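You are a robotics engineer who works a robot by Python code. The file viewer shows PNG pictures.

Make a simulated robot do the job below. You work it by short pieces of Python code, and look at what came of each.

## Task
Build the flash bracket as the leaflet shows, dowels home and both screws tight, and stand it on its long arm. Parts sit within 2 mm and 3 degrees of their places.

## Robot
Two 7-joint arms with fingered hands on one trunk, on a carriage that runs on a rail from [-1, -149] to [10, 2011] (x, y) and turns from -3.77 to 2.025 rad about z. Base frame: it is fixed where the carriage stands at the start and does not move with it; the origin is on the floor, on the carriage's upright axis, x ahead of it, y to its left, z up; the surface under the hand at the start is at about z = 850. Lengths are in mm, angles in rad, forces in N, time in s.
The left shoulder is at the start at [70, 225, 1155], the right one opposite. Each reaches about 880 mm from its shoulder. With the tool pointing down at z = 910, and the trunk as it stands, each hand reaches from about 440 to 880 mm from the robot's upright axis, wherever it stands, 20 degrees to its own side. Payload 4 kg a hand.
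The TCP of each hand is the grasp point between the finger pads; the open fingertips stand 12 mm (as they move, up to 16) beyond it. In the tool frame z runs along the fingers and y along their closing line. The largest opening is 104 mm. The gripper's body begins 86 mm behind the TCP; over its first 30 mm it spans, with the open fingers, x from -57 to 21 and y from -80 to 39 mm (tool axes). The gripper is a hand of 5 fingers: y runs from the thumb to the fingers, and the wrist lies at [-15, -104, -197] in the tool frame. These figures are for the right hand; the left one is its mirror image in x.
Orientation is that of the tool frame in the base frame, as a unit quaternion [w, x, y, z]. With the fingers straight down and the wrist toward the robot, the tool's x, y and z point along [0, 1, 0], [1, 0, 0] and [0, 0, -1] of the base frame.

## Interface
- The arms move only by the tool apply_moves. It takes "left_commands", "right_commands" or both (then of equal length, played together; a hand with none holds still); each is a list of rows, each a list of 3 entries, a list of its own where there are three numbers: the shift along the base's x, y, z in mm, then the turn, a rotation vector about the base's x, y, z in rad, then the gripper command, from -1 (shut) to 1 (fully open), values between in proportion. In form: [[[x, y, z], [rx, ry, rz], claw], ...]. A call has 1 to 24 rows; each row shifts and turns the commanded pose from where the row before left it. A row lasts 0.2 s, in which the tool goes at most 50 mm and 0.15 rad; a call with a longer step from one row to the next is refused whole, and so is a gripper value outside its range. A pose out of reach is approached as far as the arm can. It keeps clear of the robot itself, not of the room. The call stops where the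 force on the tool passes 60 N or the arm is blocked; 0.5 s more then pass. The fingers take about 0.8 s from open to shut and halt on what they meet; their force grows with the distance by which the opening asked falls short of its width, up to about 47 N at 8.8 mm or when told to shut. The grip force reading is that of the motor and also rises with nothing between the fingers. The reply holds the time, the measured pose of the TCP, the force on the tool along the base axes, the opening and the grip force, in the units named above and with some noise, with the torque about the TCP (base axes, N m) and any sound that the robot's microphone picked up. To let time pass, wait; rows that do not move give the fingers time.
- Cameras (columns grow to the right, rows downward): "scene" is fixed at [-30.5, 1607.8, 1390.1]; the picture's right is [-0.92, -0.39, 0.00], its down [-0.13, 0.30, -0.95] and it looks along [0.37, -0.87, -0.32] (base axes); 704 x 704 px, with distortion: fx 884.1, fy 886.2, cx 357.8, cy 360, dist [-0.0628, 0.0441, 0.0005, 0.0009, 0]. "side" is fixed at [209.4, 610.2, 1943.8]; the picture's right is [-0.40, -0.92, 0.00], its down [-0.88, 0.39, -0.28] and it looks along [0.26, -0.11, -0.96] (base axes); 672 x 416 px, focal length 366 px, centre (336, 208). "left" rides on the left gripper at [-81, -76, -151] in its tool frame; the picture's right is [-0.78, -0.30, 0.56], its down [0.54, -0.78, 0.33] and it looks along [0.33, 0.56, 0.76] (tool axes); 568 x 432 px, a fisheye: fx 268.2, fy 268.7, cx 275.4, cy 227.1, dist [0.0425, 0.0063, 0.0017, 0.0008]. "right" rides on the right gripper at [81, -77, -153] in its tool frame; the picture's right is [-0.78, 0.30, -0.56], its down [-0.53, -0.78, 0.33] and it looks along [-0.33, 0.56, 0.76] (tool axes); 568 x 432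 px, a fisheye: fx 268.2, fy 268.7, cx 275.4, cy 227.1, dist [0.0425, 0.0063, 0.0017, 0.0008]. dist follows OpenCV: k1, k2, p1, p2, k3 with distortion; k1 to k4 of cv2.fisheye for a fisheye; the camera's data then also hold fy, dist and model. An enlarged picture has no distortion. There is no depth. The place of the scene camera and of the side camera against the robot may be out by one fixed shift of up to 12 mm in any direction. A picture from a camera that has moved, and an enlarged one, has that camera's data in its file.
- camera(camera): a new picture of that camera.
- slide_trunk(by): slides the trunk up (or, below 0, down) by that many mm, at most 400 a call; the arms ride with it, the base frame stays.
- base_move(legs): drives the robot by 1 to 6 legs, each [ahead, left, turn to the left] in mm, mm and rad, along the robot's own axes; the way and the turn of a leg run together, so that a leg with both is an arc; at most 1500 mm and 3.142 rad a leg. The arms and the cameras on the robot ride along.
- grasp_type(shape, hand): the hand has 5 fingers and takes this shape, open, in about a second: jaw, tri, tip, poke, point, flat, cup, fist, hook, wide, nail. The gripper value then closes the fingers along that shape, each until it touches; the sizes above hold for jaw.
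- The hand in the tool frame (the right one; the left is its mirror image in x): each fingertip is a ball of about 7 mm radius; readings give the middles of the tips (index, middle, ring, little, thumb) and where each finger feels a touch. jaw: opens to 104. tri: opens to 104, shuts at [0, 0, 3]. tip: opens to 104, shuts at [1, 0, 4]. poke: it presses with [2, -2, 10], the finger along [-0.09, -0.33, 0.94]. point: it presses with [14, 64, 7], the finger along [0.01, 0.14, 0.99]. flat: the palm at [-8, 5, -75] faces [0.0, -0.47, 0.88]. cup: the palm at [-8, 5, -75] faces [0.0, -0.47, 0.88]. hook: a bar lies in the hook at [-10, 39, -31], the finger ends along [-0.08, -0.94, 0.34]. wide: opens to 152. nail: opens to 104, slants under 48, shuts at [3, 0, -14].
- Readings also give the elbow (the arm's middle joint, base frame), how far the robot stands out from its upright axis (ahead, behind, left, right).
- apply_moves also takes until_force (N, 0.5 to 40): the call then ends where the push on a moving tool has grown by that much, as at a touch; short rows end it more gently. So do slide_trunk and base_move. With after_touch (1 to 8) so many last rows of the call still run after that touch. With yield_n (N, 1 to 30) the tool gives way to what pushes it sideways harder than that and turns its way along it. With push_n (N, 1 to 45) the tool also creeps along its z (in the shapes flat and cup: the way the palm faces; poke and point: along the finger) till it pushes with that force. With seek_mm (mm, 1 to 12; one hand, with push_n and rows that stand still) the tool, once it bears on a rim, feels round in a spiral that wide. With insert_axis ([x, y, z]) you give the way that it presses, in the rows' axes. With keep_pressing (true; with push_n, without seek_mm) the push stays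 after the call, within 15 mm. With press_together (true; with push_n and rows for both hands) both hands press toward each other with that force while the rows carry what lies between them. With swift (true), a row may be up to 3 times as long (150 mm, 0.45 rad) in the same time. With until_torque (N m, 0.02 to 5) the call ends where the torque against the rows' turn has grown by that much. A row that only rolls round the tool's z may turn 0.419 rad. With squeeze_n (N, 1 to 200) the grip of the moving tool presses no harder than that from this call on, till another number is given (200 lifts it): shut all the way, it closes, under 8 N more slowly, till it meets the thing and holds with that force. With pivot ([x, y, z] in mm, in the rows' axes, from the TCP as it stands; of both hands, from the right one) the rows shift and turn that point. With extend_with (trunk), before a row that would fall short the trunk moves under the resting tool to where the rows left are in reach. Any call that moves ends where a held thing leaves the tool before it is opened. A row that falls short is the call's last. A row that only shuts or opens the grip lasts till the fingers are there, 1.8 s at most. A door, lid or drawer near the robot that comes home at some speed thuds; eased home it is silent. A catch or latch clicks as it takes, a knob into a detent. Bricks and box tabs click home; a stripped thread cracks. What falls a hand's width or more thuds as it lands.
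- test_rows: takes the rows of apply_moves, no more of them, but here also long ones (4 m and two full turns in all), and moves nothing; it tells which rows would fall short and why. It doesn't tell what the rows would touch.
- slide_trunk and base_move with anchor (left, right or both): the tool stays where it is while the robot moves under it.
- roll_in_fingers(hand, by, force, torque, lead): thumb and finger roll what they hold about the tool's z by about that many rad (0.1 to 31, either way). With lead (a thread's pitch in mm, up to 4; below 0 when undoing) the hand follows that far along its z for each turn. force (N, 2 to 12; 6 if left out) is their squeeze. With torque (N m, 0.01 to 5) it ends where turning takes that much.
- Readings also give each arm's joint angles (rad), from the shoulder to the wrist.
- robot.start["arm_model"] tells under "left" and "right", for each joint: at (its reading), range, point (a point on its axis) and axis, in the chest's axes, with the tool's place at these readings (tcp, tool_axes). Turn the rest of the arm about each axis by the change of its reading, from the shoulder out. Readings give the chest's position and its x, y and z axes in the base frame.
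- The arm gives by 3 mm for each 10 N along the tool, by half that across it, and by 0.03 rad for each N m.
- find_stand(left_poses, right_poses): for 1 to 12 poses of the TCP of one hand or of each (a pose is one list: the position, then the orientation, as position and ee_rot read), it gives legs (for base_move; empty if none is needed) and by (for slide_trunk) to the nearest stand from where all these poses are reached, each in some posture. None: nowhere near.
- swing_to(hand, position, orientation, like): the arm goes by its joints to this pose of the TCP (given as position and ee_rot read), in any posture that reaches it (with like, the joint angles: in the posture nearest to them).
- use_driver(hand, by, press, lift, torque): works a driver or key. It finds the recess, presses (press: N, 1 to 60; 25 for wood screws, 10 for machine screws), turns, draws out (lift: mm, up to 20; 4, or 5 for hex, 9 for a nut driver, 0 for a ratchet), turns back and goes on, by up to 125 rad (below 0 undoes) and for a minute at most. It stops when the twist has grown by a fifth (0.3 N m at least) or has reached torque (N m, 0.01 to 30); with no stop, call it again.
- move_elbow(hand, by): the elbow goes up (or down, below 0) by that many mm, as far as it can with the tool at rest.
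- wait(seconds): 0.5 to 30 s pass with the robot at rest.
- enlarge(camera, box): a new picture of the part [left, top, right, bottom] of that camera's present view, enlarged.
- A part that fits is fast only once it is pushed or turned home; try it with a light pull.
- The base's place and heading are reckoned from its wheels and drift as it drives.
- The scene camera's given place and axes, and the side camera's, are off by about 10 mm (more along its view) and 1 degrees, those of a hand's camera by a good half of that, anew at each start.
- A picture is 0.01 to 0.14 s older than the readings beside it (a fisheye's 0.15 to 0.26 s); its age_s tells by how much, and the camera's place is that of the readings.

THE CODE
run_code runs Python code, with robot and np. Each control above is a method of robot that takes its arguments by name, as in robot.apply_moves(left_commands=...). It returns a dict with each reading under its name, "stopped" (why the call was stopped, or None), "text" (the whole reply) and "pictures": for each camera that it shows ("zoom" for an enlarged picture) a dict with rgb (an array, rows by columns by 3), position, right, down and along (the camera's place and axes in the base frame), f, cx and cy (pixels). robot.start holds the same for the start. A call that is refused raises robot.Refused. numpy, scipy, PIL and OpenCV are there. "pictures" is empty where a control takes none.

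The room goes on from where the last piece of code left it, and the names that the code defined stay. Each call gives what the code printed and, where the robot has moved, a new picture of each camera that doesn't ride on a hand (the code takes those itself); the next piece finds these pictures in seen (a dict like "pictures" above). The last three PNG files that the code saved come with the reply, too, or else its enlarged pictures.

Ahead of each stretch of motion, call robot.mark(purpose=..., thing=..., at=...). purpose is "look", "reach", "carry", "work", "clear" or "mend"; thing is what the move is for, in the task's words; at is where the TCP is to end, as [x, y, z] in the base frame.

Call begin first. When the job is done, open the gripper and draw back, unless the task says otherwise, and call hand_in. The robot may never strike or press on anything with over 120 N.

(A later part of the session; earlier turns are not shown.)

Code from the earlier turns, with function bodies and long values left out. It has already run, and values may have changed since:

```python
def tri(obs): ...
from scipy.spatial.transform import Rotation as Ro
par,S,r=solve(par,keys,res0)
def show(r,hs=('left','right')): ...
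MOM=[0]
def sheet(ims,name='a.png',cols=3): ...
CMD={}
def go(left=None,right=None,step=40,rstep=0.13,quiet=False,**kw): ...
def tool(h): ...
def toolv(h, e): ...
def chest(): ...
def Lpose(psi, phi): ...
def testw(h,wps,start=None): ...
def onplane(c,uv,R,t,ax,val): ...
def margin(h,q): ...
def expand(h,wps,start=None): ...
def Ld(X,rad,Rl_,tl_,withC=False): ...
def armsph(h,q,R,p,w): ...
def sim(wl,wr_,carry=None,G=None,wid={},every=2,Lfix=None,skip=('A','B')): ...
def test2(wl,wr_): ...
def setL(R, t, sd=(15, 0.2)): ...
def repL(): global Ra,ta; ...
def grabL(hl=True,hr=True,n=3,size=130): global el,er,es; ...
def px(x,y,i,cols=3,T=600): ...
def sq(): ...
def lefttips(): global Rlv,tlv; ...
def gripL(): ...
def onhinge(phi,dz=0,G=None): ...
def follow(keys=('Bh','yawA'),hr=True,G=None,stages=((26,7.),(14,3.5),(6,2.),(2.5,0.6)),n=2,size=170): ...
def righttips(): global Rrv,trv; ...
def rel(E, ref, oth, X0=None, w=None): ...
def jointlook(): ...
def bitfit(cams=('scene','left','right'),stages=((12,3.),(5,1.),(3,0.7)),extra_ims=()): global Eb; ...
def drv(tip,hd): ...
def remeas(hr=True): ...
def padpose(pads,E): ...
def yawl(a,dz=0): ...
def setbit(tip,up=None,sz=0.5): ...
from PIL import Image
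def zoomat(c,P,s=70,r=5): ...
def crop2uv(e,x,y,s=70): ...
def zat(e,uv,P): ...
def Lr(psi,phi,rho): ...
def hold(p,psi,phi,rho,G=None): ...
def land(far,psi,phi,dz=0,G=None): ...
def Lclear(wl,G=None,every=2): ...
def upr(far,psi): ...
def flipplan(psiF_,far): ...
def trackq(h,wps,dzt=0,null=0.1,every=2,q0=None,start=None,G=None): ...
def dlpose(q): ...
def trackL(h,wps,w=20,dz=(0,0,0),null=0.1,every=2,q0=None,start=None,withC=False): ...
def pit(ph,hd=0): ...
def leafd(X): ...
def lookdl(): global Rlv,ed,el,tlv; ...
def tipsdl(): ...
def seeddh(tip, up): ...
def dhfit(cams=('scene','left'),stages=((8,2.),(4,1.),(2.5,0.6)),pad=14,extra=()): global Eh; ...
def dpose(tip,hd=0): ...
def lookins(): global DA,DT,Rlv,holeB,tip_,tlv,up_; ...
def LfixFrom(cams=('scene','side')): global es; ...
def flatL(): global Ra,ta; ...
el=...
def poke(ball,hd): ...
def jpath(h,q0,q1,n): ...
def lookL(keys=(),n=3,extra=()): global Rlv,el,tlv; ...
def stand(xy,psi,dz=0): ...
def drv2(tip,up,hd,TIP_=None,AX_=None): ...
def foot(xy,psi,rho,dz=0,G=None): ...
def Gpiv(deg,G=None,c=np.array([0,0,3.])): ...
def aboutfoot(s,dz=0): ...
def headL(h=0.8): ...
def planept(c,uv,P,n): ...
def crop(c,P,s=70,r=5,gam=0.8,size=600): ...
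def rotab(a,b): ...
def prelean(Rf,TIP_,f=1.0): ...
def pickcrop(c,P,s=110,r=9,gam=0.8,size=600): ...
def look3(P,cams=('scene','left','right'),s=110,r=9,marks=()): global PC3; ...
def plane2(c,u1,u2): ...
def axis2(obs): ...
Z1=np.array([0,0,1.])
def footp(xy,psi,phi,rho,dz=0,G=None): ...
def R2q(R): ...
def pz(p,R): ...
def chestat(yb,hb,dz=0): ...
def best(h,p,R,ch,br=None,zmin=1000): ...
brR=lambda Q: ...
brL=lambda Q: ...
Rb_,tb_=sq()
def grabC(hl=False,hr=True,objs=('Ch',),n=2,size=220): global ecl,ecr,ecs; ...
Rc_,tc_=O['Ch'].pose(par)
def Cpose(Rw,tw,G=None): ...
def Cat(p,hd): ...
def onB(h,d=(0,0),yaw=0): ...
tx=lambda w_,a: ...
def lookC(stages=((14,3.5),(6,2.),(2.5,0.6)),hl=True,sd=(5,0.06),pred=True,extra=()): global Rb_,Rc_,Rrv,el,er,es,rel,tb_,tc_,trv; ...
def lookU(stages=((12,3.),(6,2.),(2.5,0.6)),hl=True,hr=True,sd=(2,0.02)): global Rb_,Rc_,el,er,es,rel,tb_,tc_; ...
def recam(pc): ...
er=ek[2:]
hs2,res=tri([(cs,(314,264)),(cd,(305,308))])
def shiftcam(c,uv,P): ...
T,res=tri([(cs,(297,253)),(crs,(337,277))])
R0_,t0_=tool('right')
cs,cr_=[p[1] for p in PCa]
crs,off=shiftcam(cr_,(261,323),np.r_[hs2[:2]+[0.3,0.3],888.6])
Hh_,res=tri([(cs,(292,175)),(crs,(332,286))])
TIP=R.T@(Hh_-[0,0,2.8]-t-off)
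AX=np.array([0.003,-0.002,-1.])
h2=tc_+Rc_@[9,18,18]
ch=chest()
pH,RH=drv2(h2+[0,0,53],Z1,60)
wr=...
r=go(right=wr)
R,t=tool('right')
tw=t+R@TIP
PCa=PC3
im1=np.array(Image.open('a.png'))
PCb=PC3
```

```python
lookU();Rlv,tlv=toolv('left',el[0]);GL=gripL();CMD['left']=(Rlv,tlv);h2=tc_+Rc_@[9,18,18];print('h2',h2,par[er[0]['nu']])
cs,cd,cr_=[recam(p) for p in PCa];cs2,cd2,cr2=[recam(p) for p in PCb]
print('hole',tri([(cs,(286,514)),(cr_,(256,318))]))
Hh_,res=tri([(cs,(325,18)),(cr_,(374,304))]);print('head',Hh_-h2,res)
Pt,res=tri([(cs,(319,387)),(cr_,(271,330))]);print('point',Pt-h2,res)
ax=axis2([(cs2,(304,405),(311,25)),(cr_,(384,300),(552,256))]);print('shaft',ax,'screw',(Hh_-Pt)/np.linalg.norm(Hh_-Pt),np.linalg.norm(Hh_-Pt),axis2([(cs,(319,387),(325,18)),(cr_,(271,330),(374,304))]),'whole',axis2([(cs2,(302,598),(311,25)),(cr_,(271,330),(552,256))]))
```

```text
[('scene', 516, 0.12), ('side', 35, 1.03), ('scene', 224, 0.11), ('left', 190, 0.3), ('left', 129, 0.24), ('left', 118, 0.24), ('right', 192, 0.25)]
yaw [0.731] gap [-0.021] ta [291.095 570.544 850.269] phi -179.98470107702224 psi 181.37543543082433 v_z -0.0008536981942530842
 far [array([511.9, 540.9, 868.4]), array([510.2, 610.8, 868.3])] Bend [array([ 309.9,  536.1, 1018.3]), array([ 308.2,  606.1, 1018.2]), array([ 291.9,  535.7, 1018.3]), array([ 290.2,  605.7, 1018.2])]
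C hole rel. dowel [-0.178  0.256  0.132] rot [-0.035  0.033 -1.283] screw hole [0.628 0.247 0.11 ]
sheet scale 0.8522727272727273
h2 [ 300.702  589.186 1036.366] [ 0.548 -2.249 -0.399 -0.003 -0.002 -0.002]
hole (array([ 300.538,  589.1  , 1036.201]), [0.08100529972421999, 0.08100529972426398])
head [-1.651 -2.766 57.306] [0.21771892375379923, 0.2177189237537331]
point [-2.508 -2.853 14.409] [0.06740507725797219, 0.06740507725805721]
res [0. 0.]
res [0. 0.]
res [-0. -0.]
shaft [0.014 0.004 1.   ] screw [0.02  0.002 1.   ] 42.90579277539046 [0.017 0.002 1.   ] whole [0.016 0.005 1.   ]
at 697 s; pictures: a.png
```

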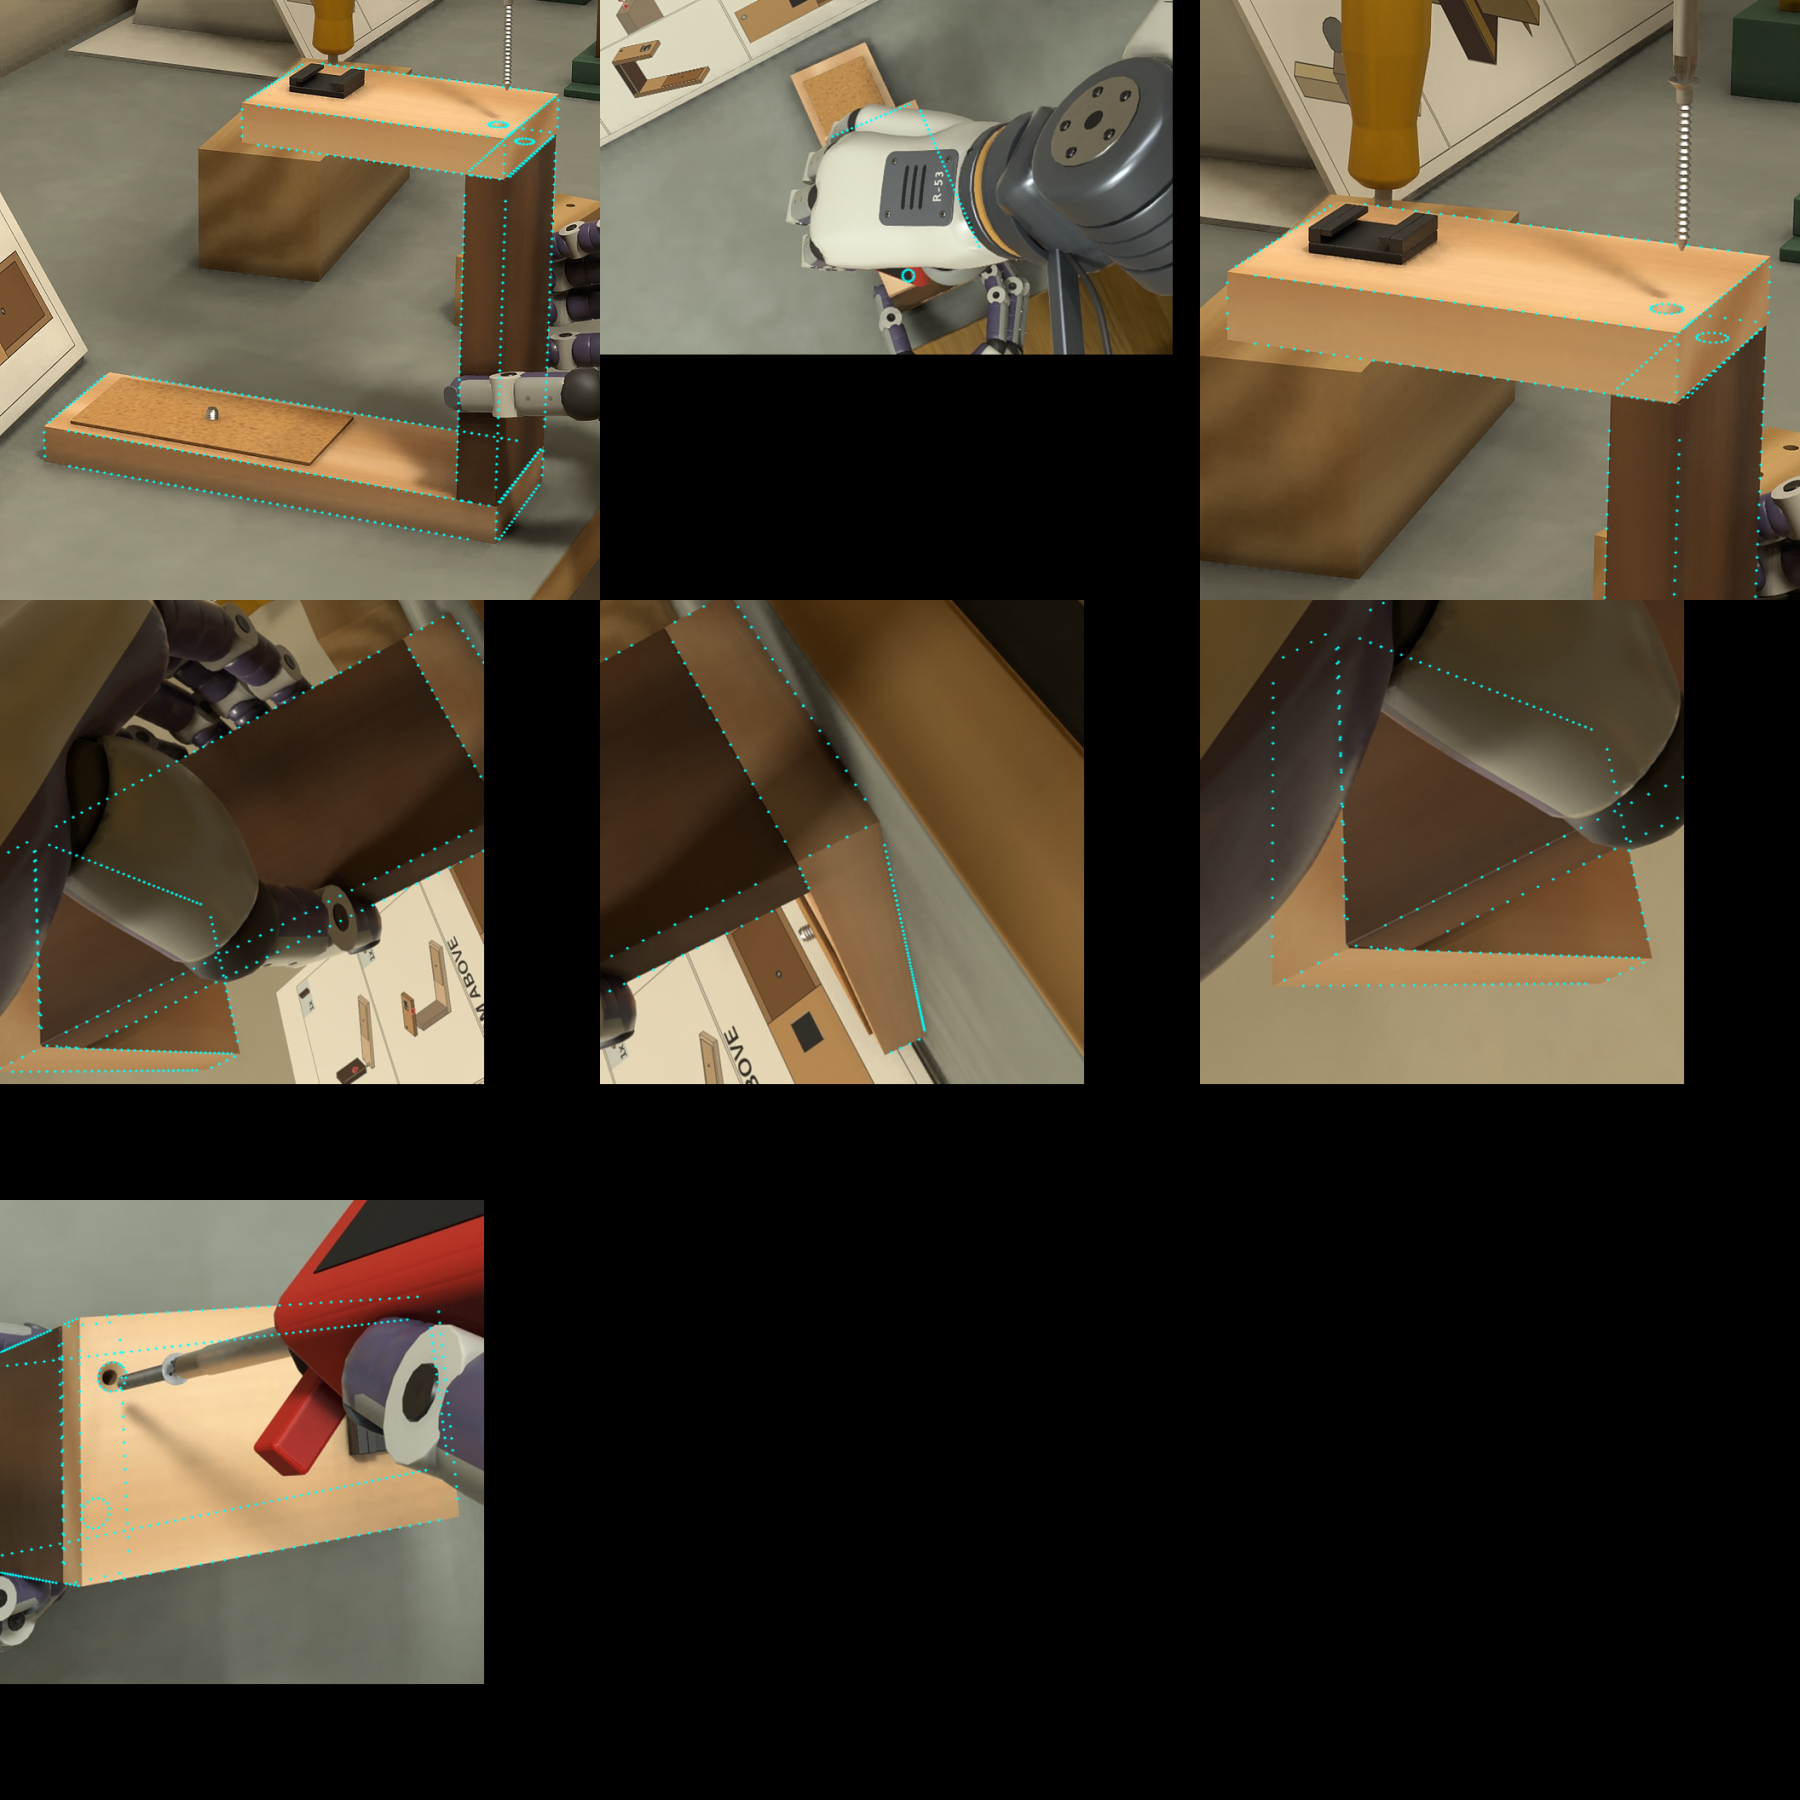

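```python
Rrv,trv=toolv('right',er[0]);CMD['right']=(Rrv,trv)
ax=np.array([0.016,0.004,1.]);ax/=np.linalg.norm(ax);AX=Rrv.T@ax;TIP=Rrv.T@(Hh_-2.8*ax-trv);PT=Rrv.T@(Pt-trv);print(TIP,PT,AX)
pil=tb_+Rb_@[9,18,186];Rf=rotab(ax,Z1)@Rrv
aim=pil+[-0.2,0,0]
r=go(right=[(aim+[0.3,0,5]-Rf@PT,Rf,-1,3),(None,None,-1,1),(aim+[0,0,-11]-Rf@PT,Rf,-1,5),(None,None,-1,2)],until_force=4)
lookU();print('pil',tb_+Rb_@[9,18,186]-pil)
look3(h2+[0,0,14],cams=('scene','right'),s=290,r=24,marks=[tb_+Rb_@[9,18,186],tb_+Rb_@[9,18,186+32]]);PCa=PC3
```

```text
[ -8.573  -3.121 152.977] [ -8.214  -3.288 193.081] [-0.004  0.004 -1.   ]
t 699.7 stopped: None
right [ 292.8  594.2 1217.2] y [0.499 0.867 0.007] z [ 0.007  0.004 -1.   ] F [-0.2, -0.1, -3.5] T [0.01, 0.0, 0.02] w 24.7 g 47.0 q [2.039, 0.093, -1.754, 1.328, -1.691, 1.286, -1.953] elb [410.5, 218.2, 1406.3]
left_mean force: [0.12, -0.89, 0.0] | left_touch: [[-7.4, 33.0, 3.9], [10.9, 32.6, 3.5], [27.3, 31.1, -0.1], [42.2, 31.1, -14.5], [0.0, -37.8, 2.2]] | right_mean force: [-0.07, -0.06, -3.31] | right_touch: [[6.2, 21.3, 3.8], [-10.6, 19.0, 4.0], [-27.0, 14.3, 0.3], -, [5.1, -21.1, 2.4]] | right joints allow a turn about the tool's z of: [1.047, -0.698] | stops so far: 1, the hardest at 65 N
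right off cmd [ 0.457 -1.137 -0.226] [ 0.005 -0.004 -0.001]
[('scene', 516, 0.11), ('side', 43, 1.69), ('scene', 224, 0.12), ('left', 182, 0.21), ('left', 129, 0.2), ('left', 118, 0.16), ('right', 176, 0.23)]
yaw [0.731] gap [-0.021] ta [291.19  570.255 850.123] phi -179.97234736029685 psi 181.40425872492085 v_z -0.0010628918233160196
 far [array([512. , 540.7, 868.3]), array([510.3, 610.7, 868.2])] Bend [array([ 310. ,  535.9, 1018.2]), array([ 308.2,  605.9, 1018.1]), array([ 292. ,  535.4, 1018.2]), array([ 290.2,  605.4, 1018.1])]
C hole rel. dowel [-0.178  0.216  0.181] rot [-0.047  0.042 -1.149] screw hole [0.544 0.209 0.151]
sheet scale 0.8522727272727273
pil [ 0.044 -0.247 -0.148]
at 700 s; pictures: scene, side, a.png
```

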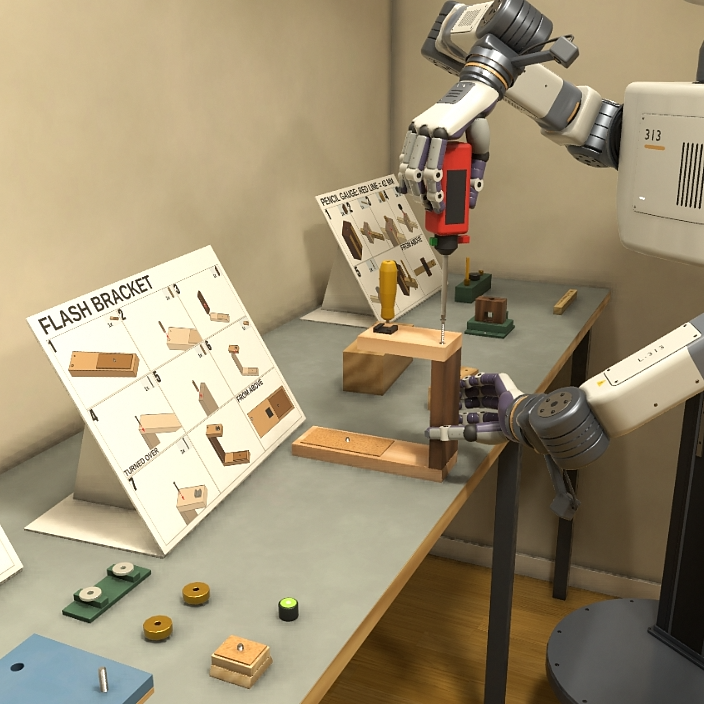

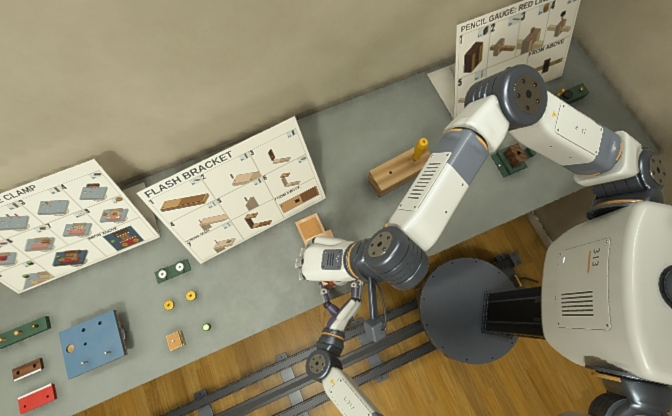

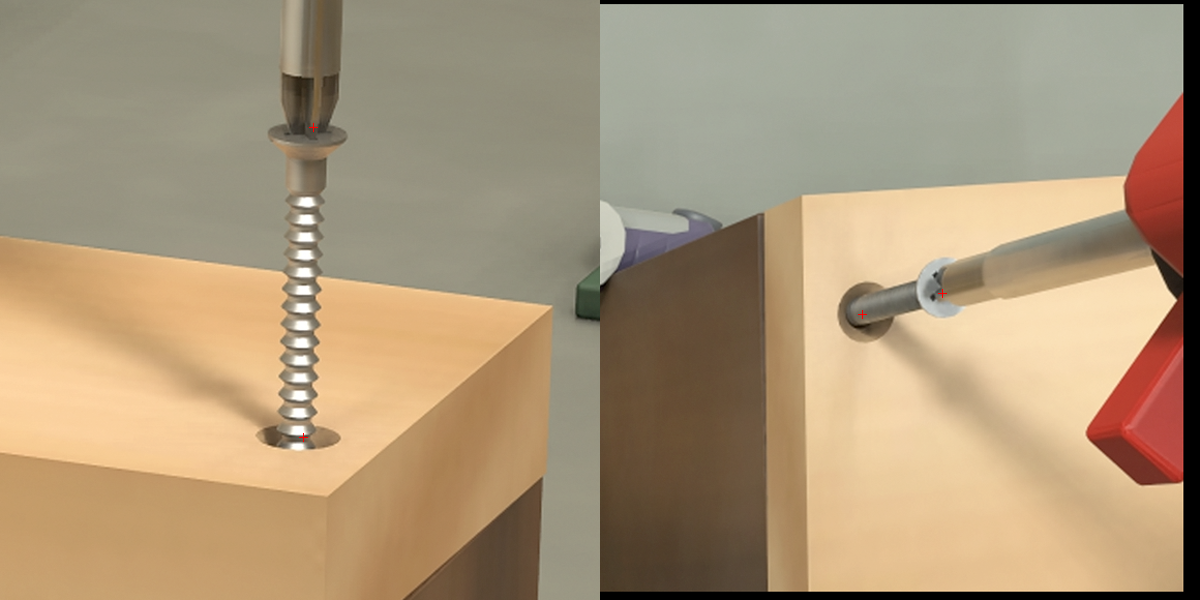

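```python
R,t=CMD['right']
r=go(right=[(t+[-1.6,0,-2],None,-1,3),(None,None,-1,3)])
lookU()
look3(h2+[0,0,14],cams=('scene','right'),s=290,r=24,marks=[tb_+Rb_@[9,18,186],tb_+Rb_@[9,18,186+30]]);PCa=PC3
```

```text
t 701.0 stopped: None
right [ 290.3  594.5 1215.5] y [0.499 0.867 0.007] z [ 0.007  0.004 -1.   ] F [-0.1, 0.9, -2.9] T [0.03, 0.03, 0.0] w 24.7 g 46.8 q [2.039, 0.091, -1.754, 1.332, -1.691, 1.286, -1.948] elb [410.9, 217.5, 1406.6]
left_mean force: [-0.08, 0.42, -0.37] | left_touch: [[-6.0, 32.6, 4.4], [11.9, 32.3, 3.1], [26.9, 30.7, 0.4], [42.0, 30.9, -13.6], [0.3, -37.7, 2.3]] | right_mean force: [0.37, 0.31, -3.32] | right_touch: [[6.5, 21.2, 3.8], [-10.3, 18.7, 3.8], [-27.3, 14.6, 0.6], -, [4.1, -21.1, 3.0]] | right joints allow a turn about the tool's z of: [1.047, -0.698] | stops so far: 1, the hardest at 65 N
right off cmd [-0.603 -2.714 -0.292] [ 0.005 -0.004 -0.   ]
[('scene', 517, 0.11), ('side', 38, 2.5), ('scene', 224, 0.13), ('left', 188, 0.28), ('left', 128, 0.17), ('left', 122, 0.26), ('right', 168, 0.18)]
yaw [0.731] gap [-0.021] ta [291.045 570.455 850.131] phi -179.97024078565906 psi 181.3552437918911 v_z -0.000770298133140663
 far [array([511.8, 540.7, 868.3]), array([510.1, 610.7, 868.2])] Bend [array([ 309.8,  536. , 1018.2]), array([ 308.1,  606. , 1018.1]), array([ 291.8,  535.6, 1018.2]), array([ 290.1,  605.6, 1018.1])]
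C hole rel. dowel [-0.165  0.297  0.205] rot [-0.053  0.045 -1.014] screw hole [0.472 0.292 0.172]
sheet scale 0.8522727272727273
at 701 s; pictures: scene, side, a.png
```

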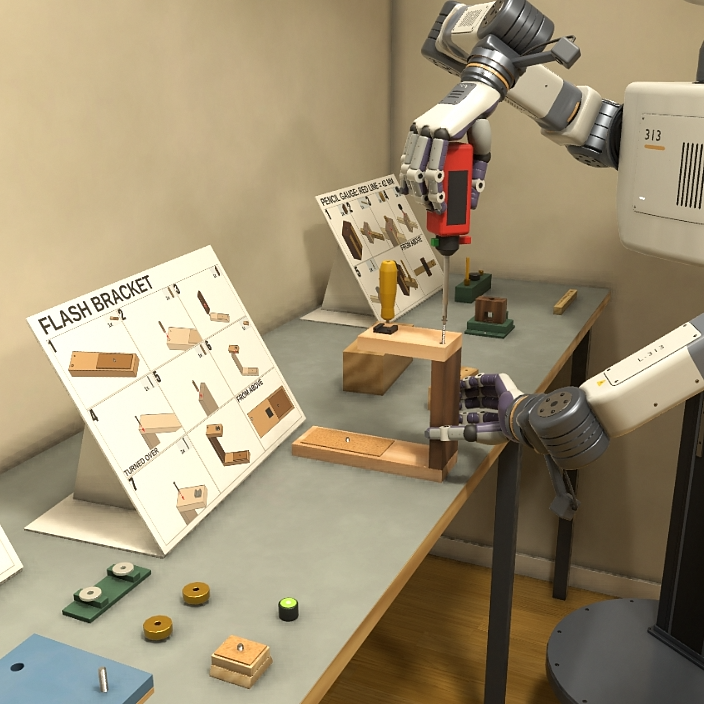

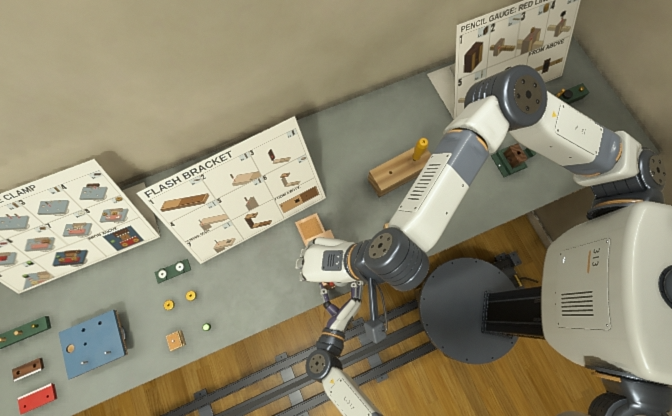

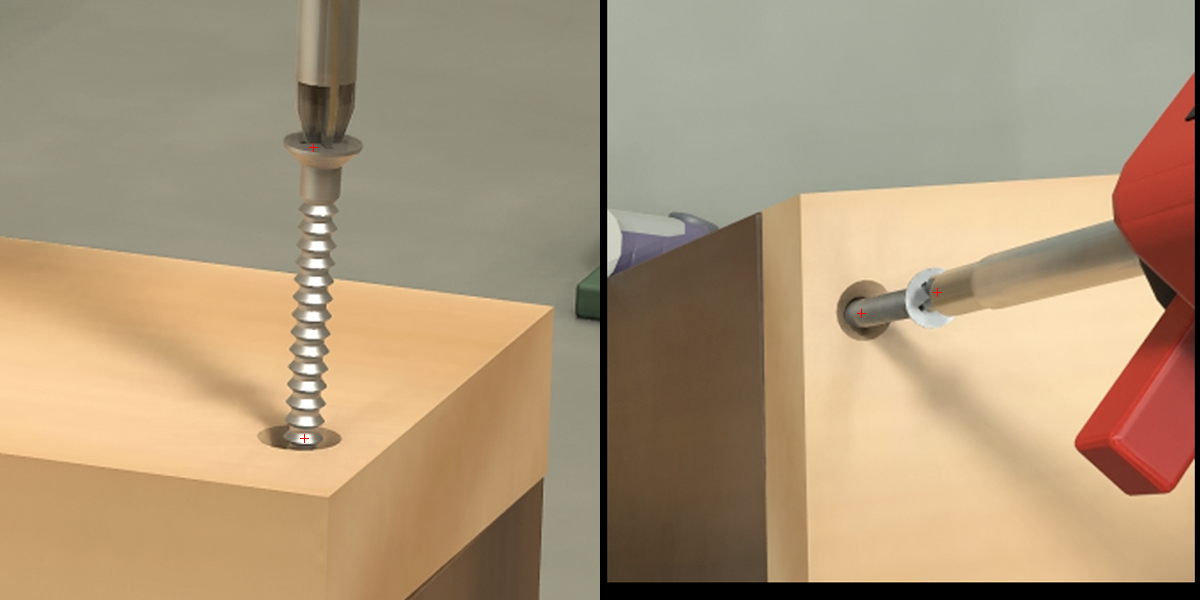

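```python
R,t=CMD['right']
r=go(right=[(t+[-0.5,0.3,-2.8],None,-1,2),(t+[-1.6,0.6,-3.2],None,-1,2),(None,None,-1,3)])
lookU();im1=np.array(Image.open('a.png'))
look3(h2+[0,0,12],cams=('scene','right'),s=290,r=24,marks=[tb_+Rb_@[9,18,186],tb_+Rb_@[9,18,186+27]]);PCa=PC3
```

```text
t 702.5 stopped: None
right [ 289.5  595.5 1212.7] y [0.5   0.866 0.008] z [ 0.011  0.003 -1.   ] F [0.3, -0.1, -3.3] T [0.04, 0.01, 0.04] w 24.5 g 47.1 q [2.033, 0.086, -1.758, 1.332, -1.696, 1.283, -1.941] elb [408.5, 217.2, 1406.9]
left_mean force: [0.05, -0.18, -0.46] | left_touch: [[-6.1, 33.2, 3.6], [11.8, 32.8, 3.4], [26.7, 30.0, 0.2], [41.7, 31.0, -13.8], [0.1, -37.7, 2.7]] | right_mean force: [0.17, -0.04, -3.41] | right_touch: [[5.0, 21.0, 3.1], [-10.8, 18.0, 3.4], [-26.7, 14.4, -0.2], -, [5.1, -21.1, 3.5]] | right joints allow a turn about the tool's z of: [1.047, -0.698] | stops so far: 1, the hardest at 65 N
right off cmd [-0.812 -0.101  0.131] [ 0.004 -0.005  0.   ]
[('scene', 519, 0.11), ('side', 30, 1.01), ('scene', 226, 0.15), ('left', 190, 0.27), ('left', 129, 0.16), ('left', 118, 0.23), ('right', 171, 0.24)]
yaw [0.731] gap [-0.021] ta [290.879 570.879 850.345] phi -179.9866728964946 psi 181.3071385948829 v_z -0.0012536818234089558
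 far [array([511.6, 540.9, 868.4]), array([510. , 610.9, 868.4])] Bend [array([ 309.6,  536.5, 1018.4]), array([ 308. ,  606.5, 1018.3]), array([ 291.6,  536.1, 1018.4]), array([ 290. ,  606.1, 1018.3])]
C hole rel. dowel [-0.175  0.24   0.15 ] rot [-0.018  0.024 -1.062] screw hole [0.492 0.234 0.138]
sheet scale 0.8522727272727273
at 703 s; pictures: scene, side, a.png
```

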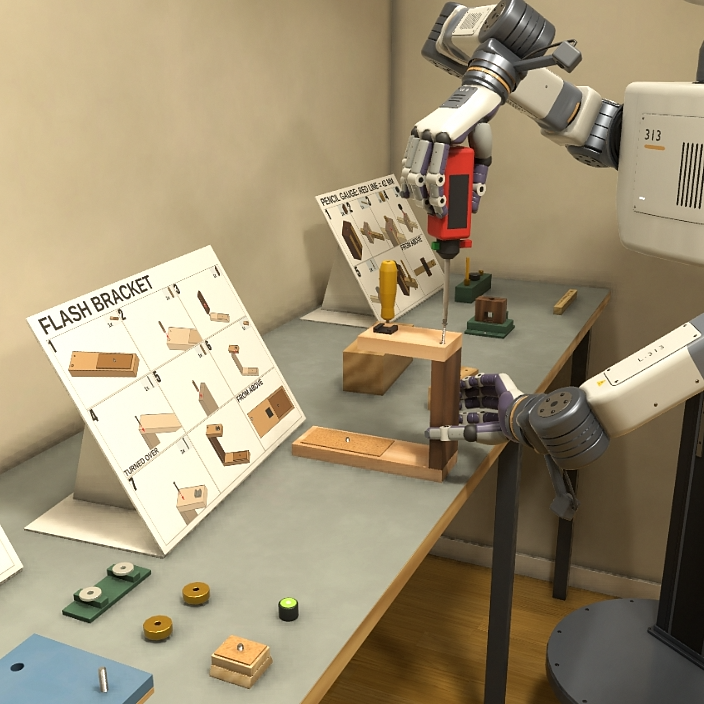

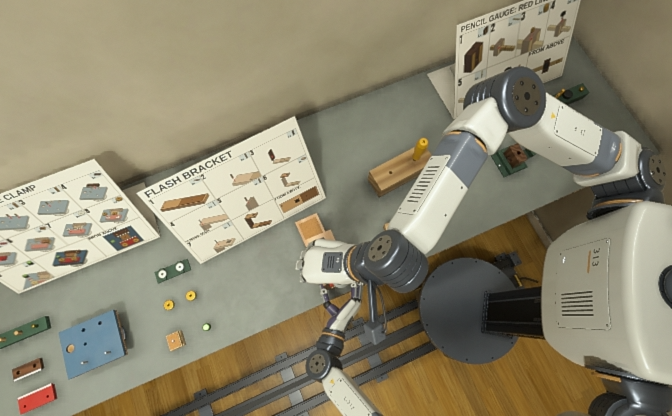

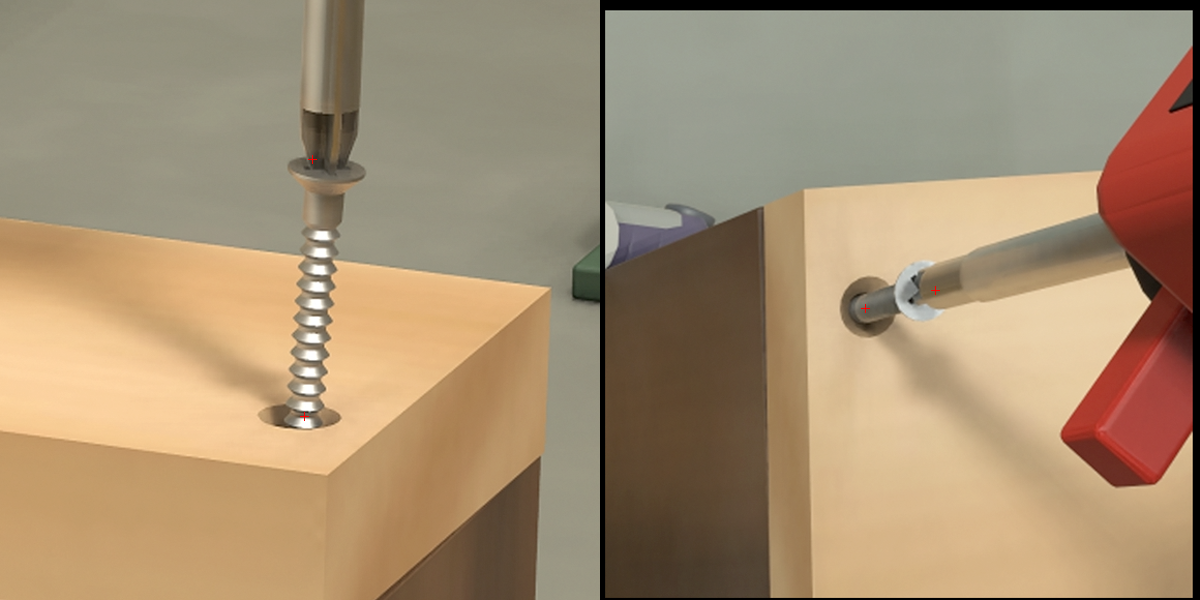

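```python
R,t=CMD['right']
r=go(right=[(t+[1.7,0,0],None,-1,2),(None,None,-1,1),(t+[1.7,0,-8],None,-1,8),(None,None,-1,2)],until_force=4)
lookU()
look3(h2+[0,0,12],cams=('scene','right'),s=290,r=24,marks=[tb_+Rb_@[9,18,186],tb_+Rb_@[9,18,186+24]]);PCa=PC3
```

```text
t 705.3 stopped: stopped in row 11 (right hand): the force on the tool changed by as much as was asked; the commanded pose now lies on the row's line, as far along as the tool got
right [ 290.   596.9 1208.2] y [0.5   0.866 0.008] z [ 0.011  0.003 -1.   ] F [0.1, -0.2, -1.3] T [-0.01, 0.0, 0.01] w 24.3 g 47.0 q [2.028, 0.087, -1.761, 1.335, -1.703, 1.278, -1.937] elb [409.5, 220.0, 1403.6]
left_touch: [[-6.5, 33.5, 3.7], [11.5, 31.9, 3.4], [26.6, 31.1, 0.0], [42.1, 31.3, -14.3], [-0.2, -37.8, 1.7]] | right_touch: [[5.5, 20.4, 3.9], [-10.5, 18.4, 3.5], [-27.3, 13.7, 0.2], -, [5.1, -20.7, 3.1]] | right joints allow a turn about the tool's z of: [1.047, -0.698] | stops so far: 1, the hardest at 65 N | stopped in row 11 (right hand): the force on the tool changed by as much as was asked; the commanded pose now lies on the row's line, as far along as the tool got
right off cmd [-1.419 -1.15   3.136] [ 0.005 -0.005 -0.001]
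[('scene', 518, 0.12), ('side', 37, 1.34), ('scene', 224, 0.15), ('left', 191, 0.27), ('left', 129, 0.19), ('left', 119, 0.25), ('right', 164, 0.14)]
yaw [0.731] gap [-0.021] ta [290.951 570.621 850.24 ] phi -179.98410999631372 psi 181.34656779763415 v_z -0.0002361733618038127
 far [array([511.7, 540.8, 868.3]), array([510.1, 610.8, 868.3])] Bend [array([ 309.7,  536.1, 1018.3]), array([ 308.1,  606.1, 1018.2]), array([ 291.7,  535.7, 1018.2]), array([ 290.1,  605.7, 1018.2])]
C hole rel. dowel [-0.096  0.247  0.11 ] rot [-0.064 -0.005 -0.353] screw hole [0.125 0.247 0.07 ]
sheet scale 0.8522727272727273
at 705 s; pictures: scene, side, a.png
```

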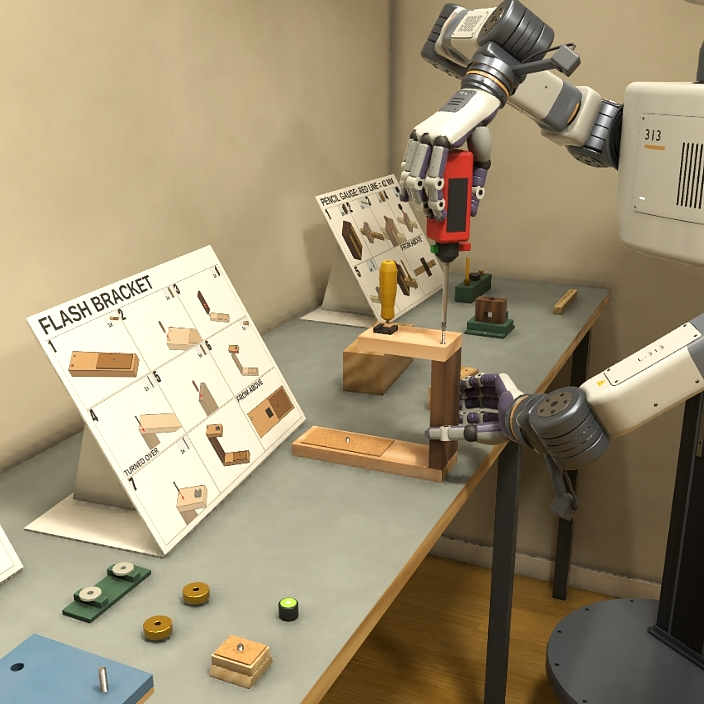

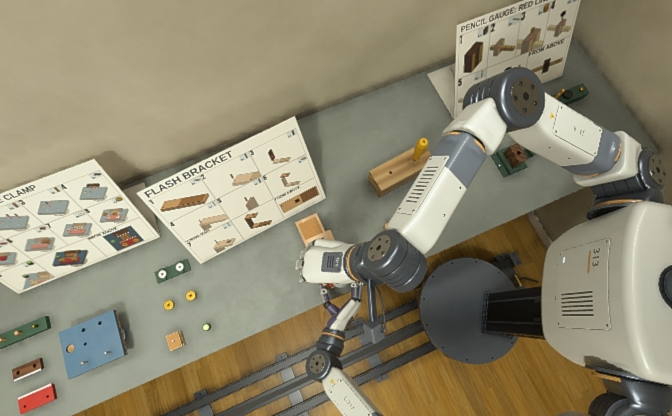

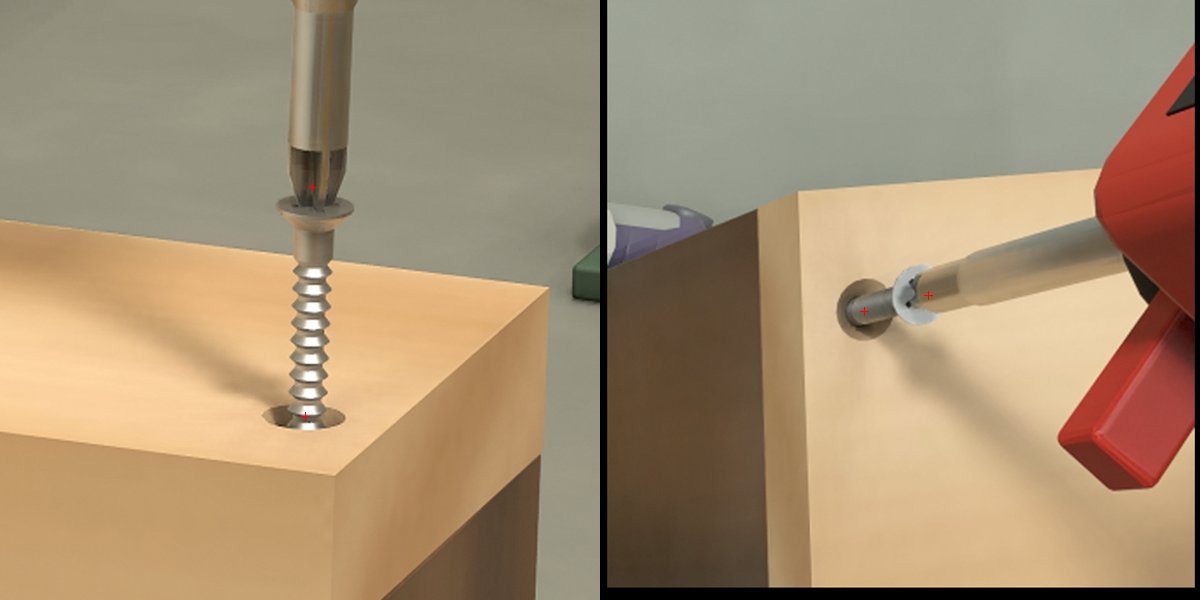

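```python
Rrv,trv=toolv('right',er[0]);CMD['right']=(Rrv,trv);h2=tc_+Rc_@[9,18,18]
cs,cr_=[p[1] for p in PCa];Hh_,res=tri([(cs,(315,208)),(cr_,(318,295))]);print('head',Hh_-h2,res)
TIP=Rrv.T@(Hh_-[0,0,2.8]-trv);print(TIP,Rrv@AX)
pil=tb_+Rb_@[9,18,186]
Rf=rotab(Rrv@AX,Z1)@Rrv;Ri=prelean(Rf,TIP,0.95);tipT=np.r_[pil[:2],Hh_[2]-2.8]-3.8*Ri[:,2];pT=tipT-Ri@TIP;print(pT,Ri[:,2])
robot.mark(purpose='work',thing='screw through the short arm',at=[float(x) for x in np.r_[pil[:2],pil[2]-2.8]-Rf@TIP])
r=go(right=[(pT,Ri,-1,4),(None,None,-1,3)])
look3(h2+[0,0,14],cams=('scene','right'),s=290,r=24,marks=[tb_+Rb_@[9,18,186],tb_+Rb_@[9,18,186+25.5]]);PCa=PC3
```

```text
head [-0.588 -0.058 21.86 ] [0.045351010756499485, 0.04535101075637025]
[ -9.981  -3.131 153.21 ] [-0.007 -0.002  1.   ]
[ 285.135  603.861 1211.31 ] [ 0.049 -0.046 -0.998]
t 706.8 stopped: None
right [ 284.1  603.9 1209.4] y [ 0.501  0.865 -0.015] z [ 0.05  -0.046 -0.998] F [0.9, -0.5, -3.4] T [0.0, 0.04, 0.01] w 24.3 g 47.2 q [2.03, 0.016, -1.766, 1.237, -1.676, 1.326, -2.004] elb [387.8, 233.9, 1405.2]
left_mean force: [0.19, -0.13, -0.36] | left_touch: [[-5.8, 32.7, 3.6], [12.6, 31.4, 3.4], [26.9, 30.6, 0.0], [42.1, 30.4, -13.7], [-0.2, -37.4, 2.5]] | right_mean force: [-0.07, 0.37, -2.77] | right_touch: [[4.0, 19.5, 3.7], [-10.2, 18.6, 4.2], [-26.7, 14.1, 0.6], -, [3.6, -20.3, 3.2]] | right joints allow a turn about the tool's z of: [0.873, -0.698] | stops so far: 1, the hardest at 65 N
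right off cmd [-0.83  -0.793 -0.396] [ 0.003  0.002 -0.001]
at 707 s; pictures: scene, side, a.png
```

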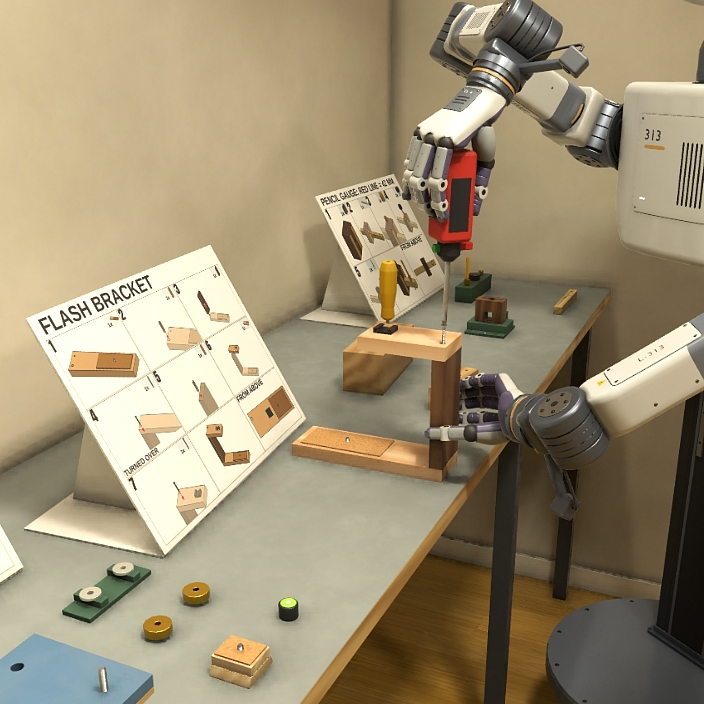

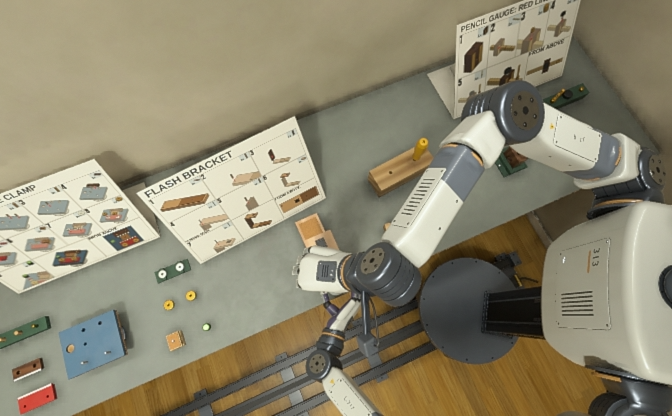

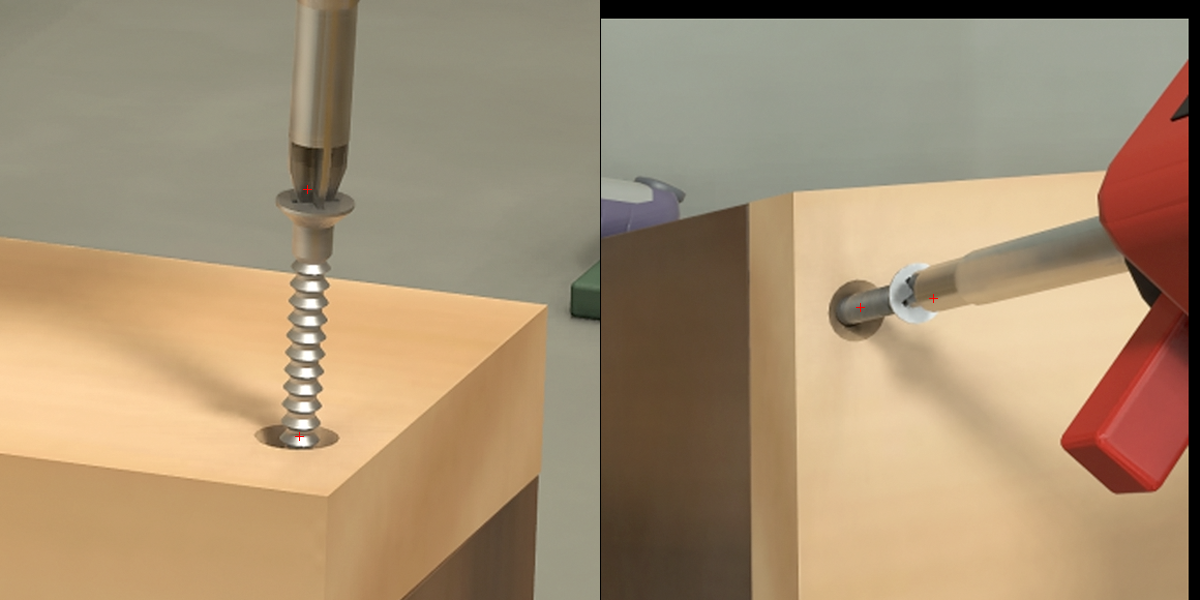

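```python
R0_,t0_=tool('right')
r=robot.use_driver(hand='right',by=125,press=29,lift=12);MOM[0]+=1
show(r)
R,t=tool('right');CMD['right']=(R,t);print('lean',np.degrees(Ro.from_matrix(R@R0_.T).as_rotvec()),'axis',R@AX,'tip',t+R@TIP-h2)
look3(h2+[0,0,3],cams=('scene','side','right'),s=170,r=14,marks=[h2]);PCa=PC3
```

```text
t 749.5 stopped: the driver has come to a stand: the screw is home, or wants a harder push
left [298.4 568.9 919.8] y [-0.056 -0.998 -0.039] z [ 0.968 -0.045 -0.247] F [1.4, 0.4, -0.1] T [-0.09, 0.02, -0.2] w 47.3 g 46.7 q [1.274, 0.583, -1.941, 1.105, 0.075, 1.056, -0.429] elb [-121.2, 558.4, 1162.4]
right [ 290.2  599.4 1185.5] y [0.477 0.879 0.02 ] z [ 0.002  0.022 -1.   ] F [-1.1, -2.0, -2.3] T [-0.23, 0.16, -0.01] w 23.1 g 46.7 q [1.986, 0.105, -1.768, 1.374, -1.752, 1.23, -1.916] elb [419.1, 223.1, 1388.6]
left_touch: [[-6.1, 32.4, 4.8], [12.5, 32.1, 3.1], [26.9, 31.1, 0.3], [42.3, 30.2, -12.5], [0.0, -37.3, 1.9]] | right_touch: [[2.8, 4.4, -0.8], [-10.5, 23.0, 4.6], [-27.7, 23.7, 0.6], [-42.2, 24.4, -65.2], [-10.2, -19.7, 0.7]] | stops so far: 1, the hardest at 65 N | turned: 0.0 | stopped: the driver has come to a stand: the screw is home, or wants a harder push
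lean [3.717 2.664 1.556] axis [ 0.005 -0.021  1.   ] tip [-3.47   6.293 -2.894]
at 750 s; pictures: scene, side, a.png
```

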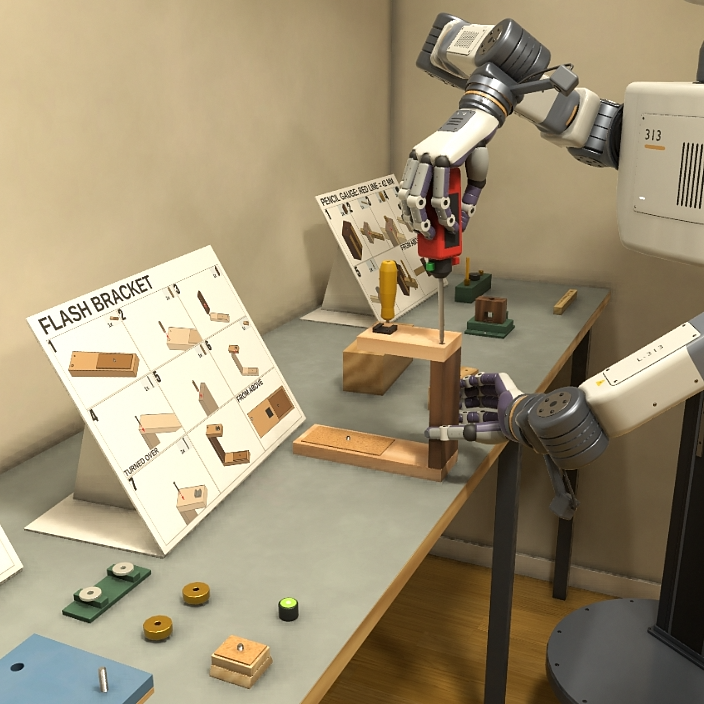

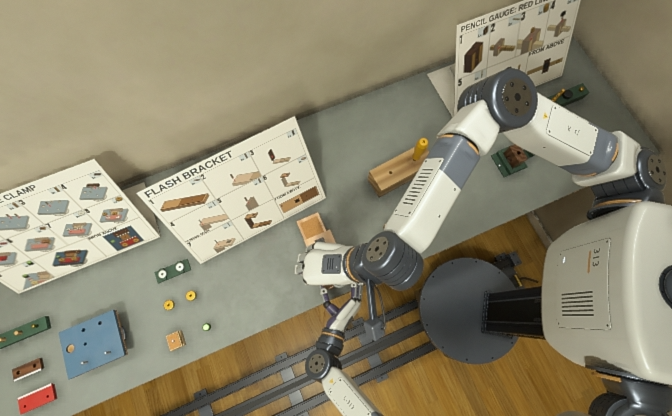

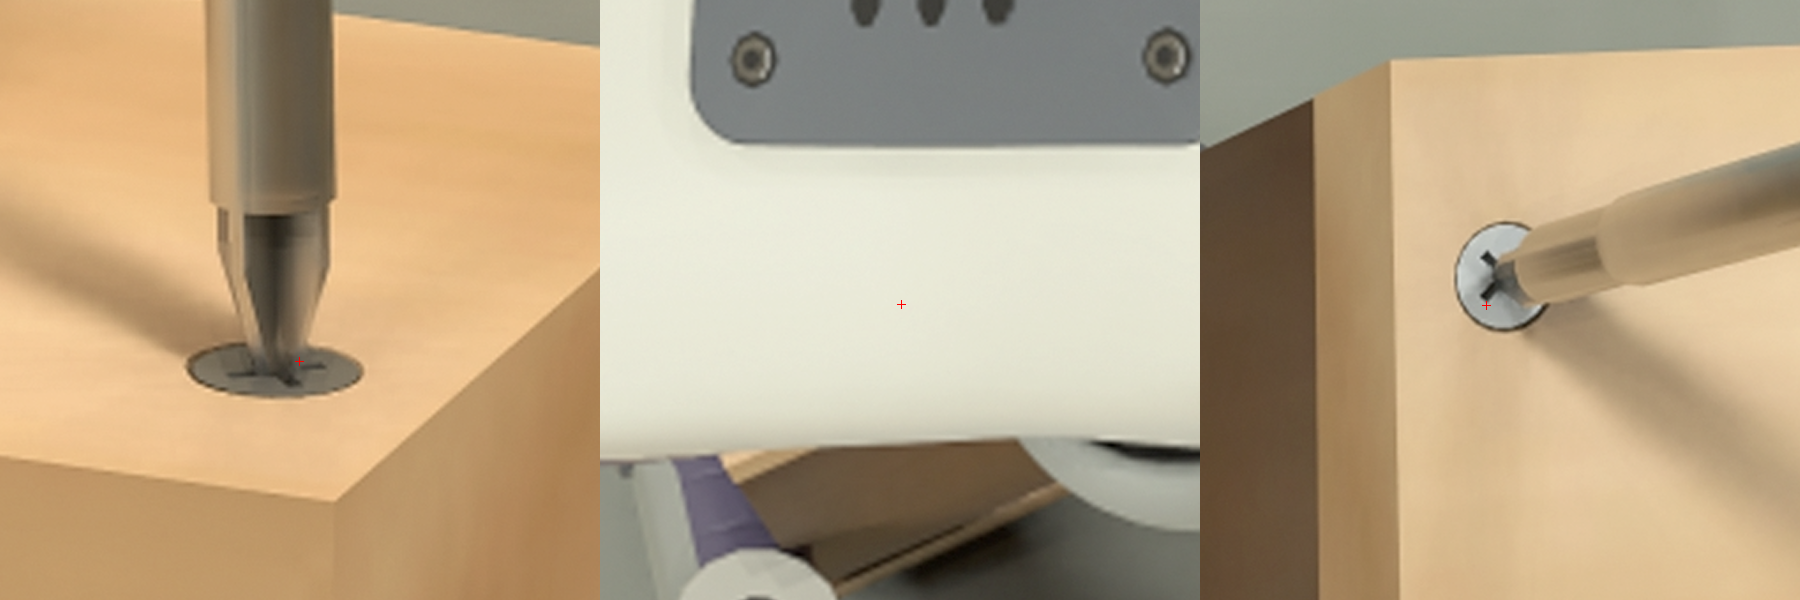

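```python
lookU(stages=((18,4.),(10,3.),(6,2.),(2.5,0.6)));im1=np.array(Image.open('a.png'));h2=tc_+Rc_@[9,18,18]
PCb=[pickcrop('scene',h2+[0,0,45],s=290,r=48),pickcrop('right',h2+[0,0,45],s=290,r=48),pickcrop('scene',h2+[0,0,140],s=300,r=70)]
sheet([p[0] for p in PCb],'b.png',3)
```

```text
[('scene', 516, 0.09), ('side', 38, 2.21), ('scene', 223, 0.13), ('left', 172, 0.22), ('left', 126, 0.21), ('left', 124, 0.19), ('right', 173, 0.21)]
yaw [0.731] gap [-0.021] ta [291.568 569.45  850.653] phi -179.9692803958835 psi 180.32699127655604 v_z -0.016444986448037737
 far [array([511.8, 536. , 869.3]), array([511.4, 606. , 868.2])] Bend [array([ 309.7,  537.3, 1019.2]), array([ 309.3,  607.3, 1018.1]), array([ 291.7,  537.2, 1019.2]), array([ 291.3,  607.2, 1018.1])]
C hole rel. dowel [-0.047  0.165  0.071] rot [-0.055 -0.003 -0.136] screw hole [0.039 0.165 0.036]
sheet scale 0.8522727272727273
at 750 s; pictures: a.png, b.png
```

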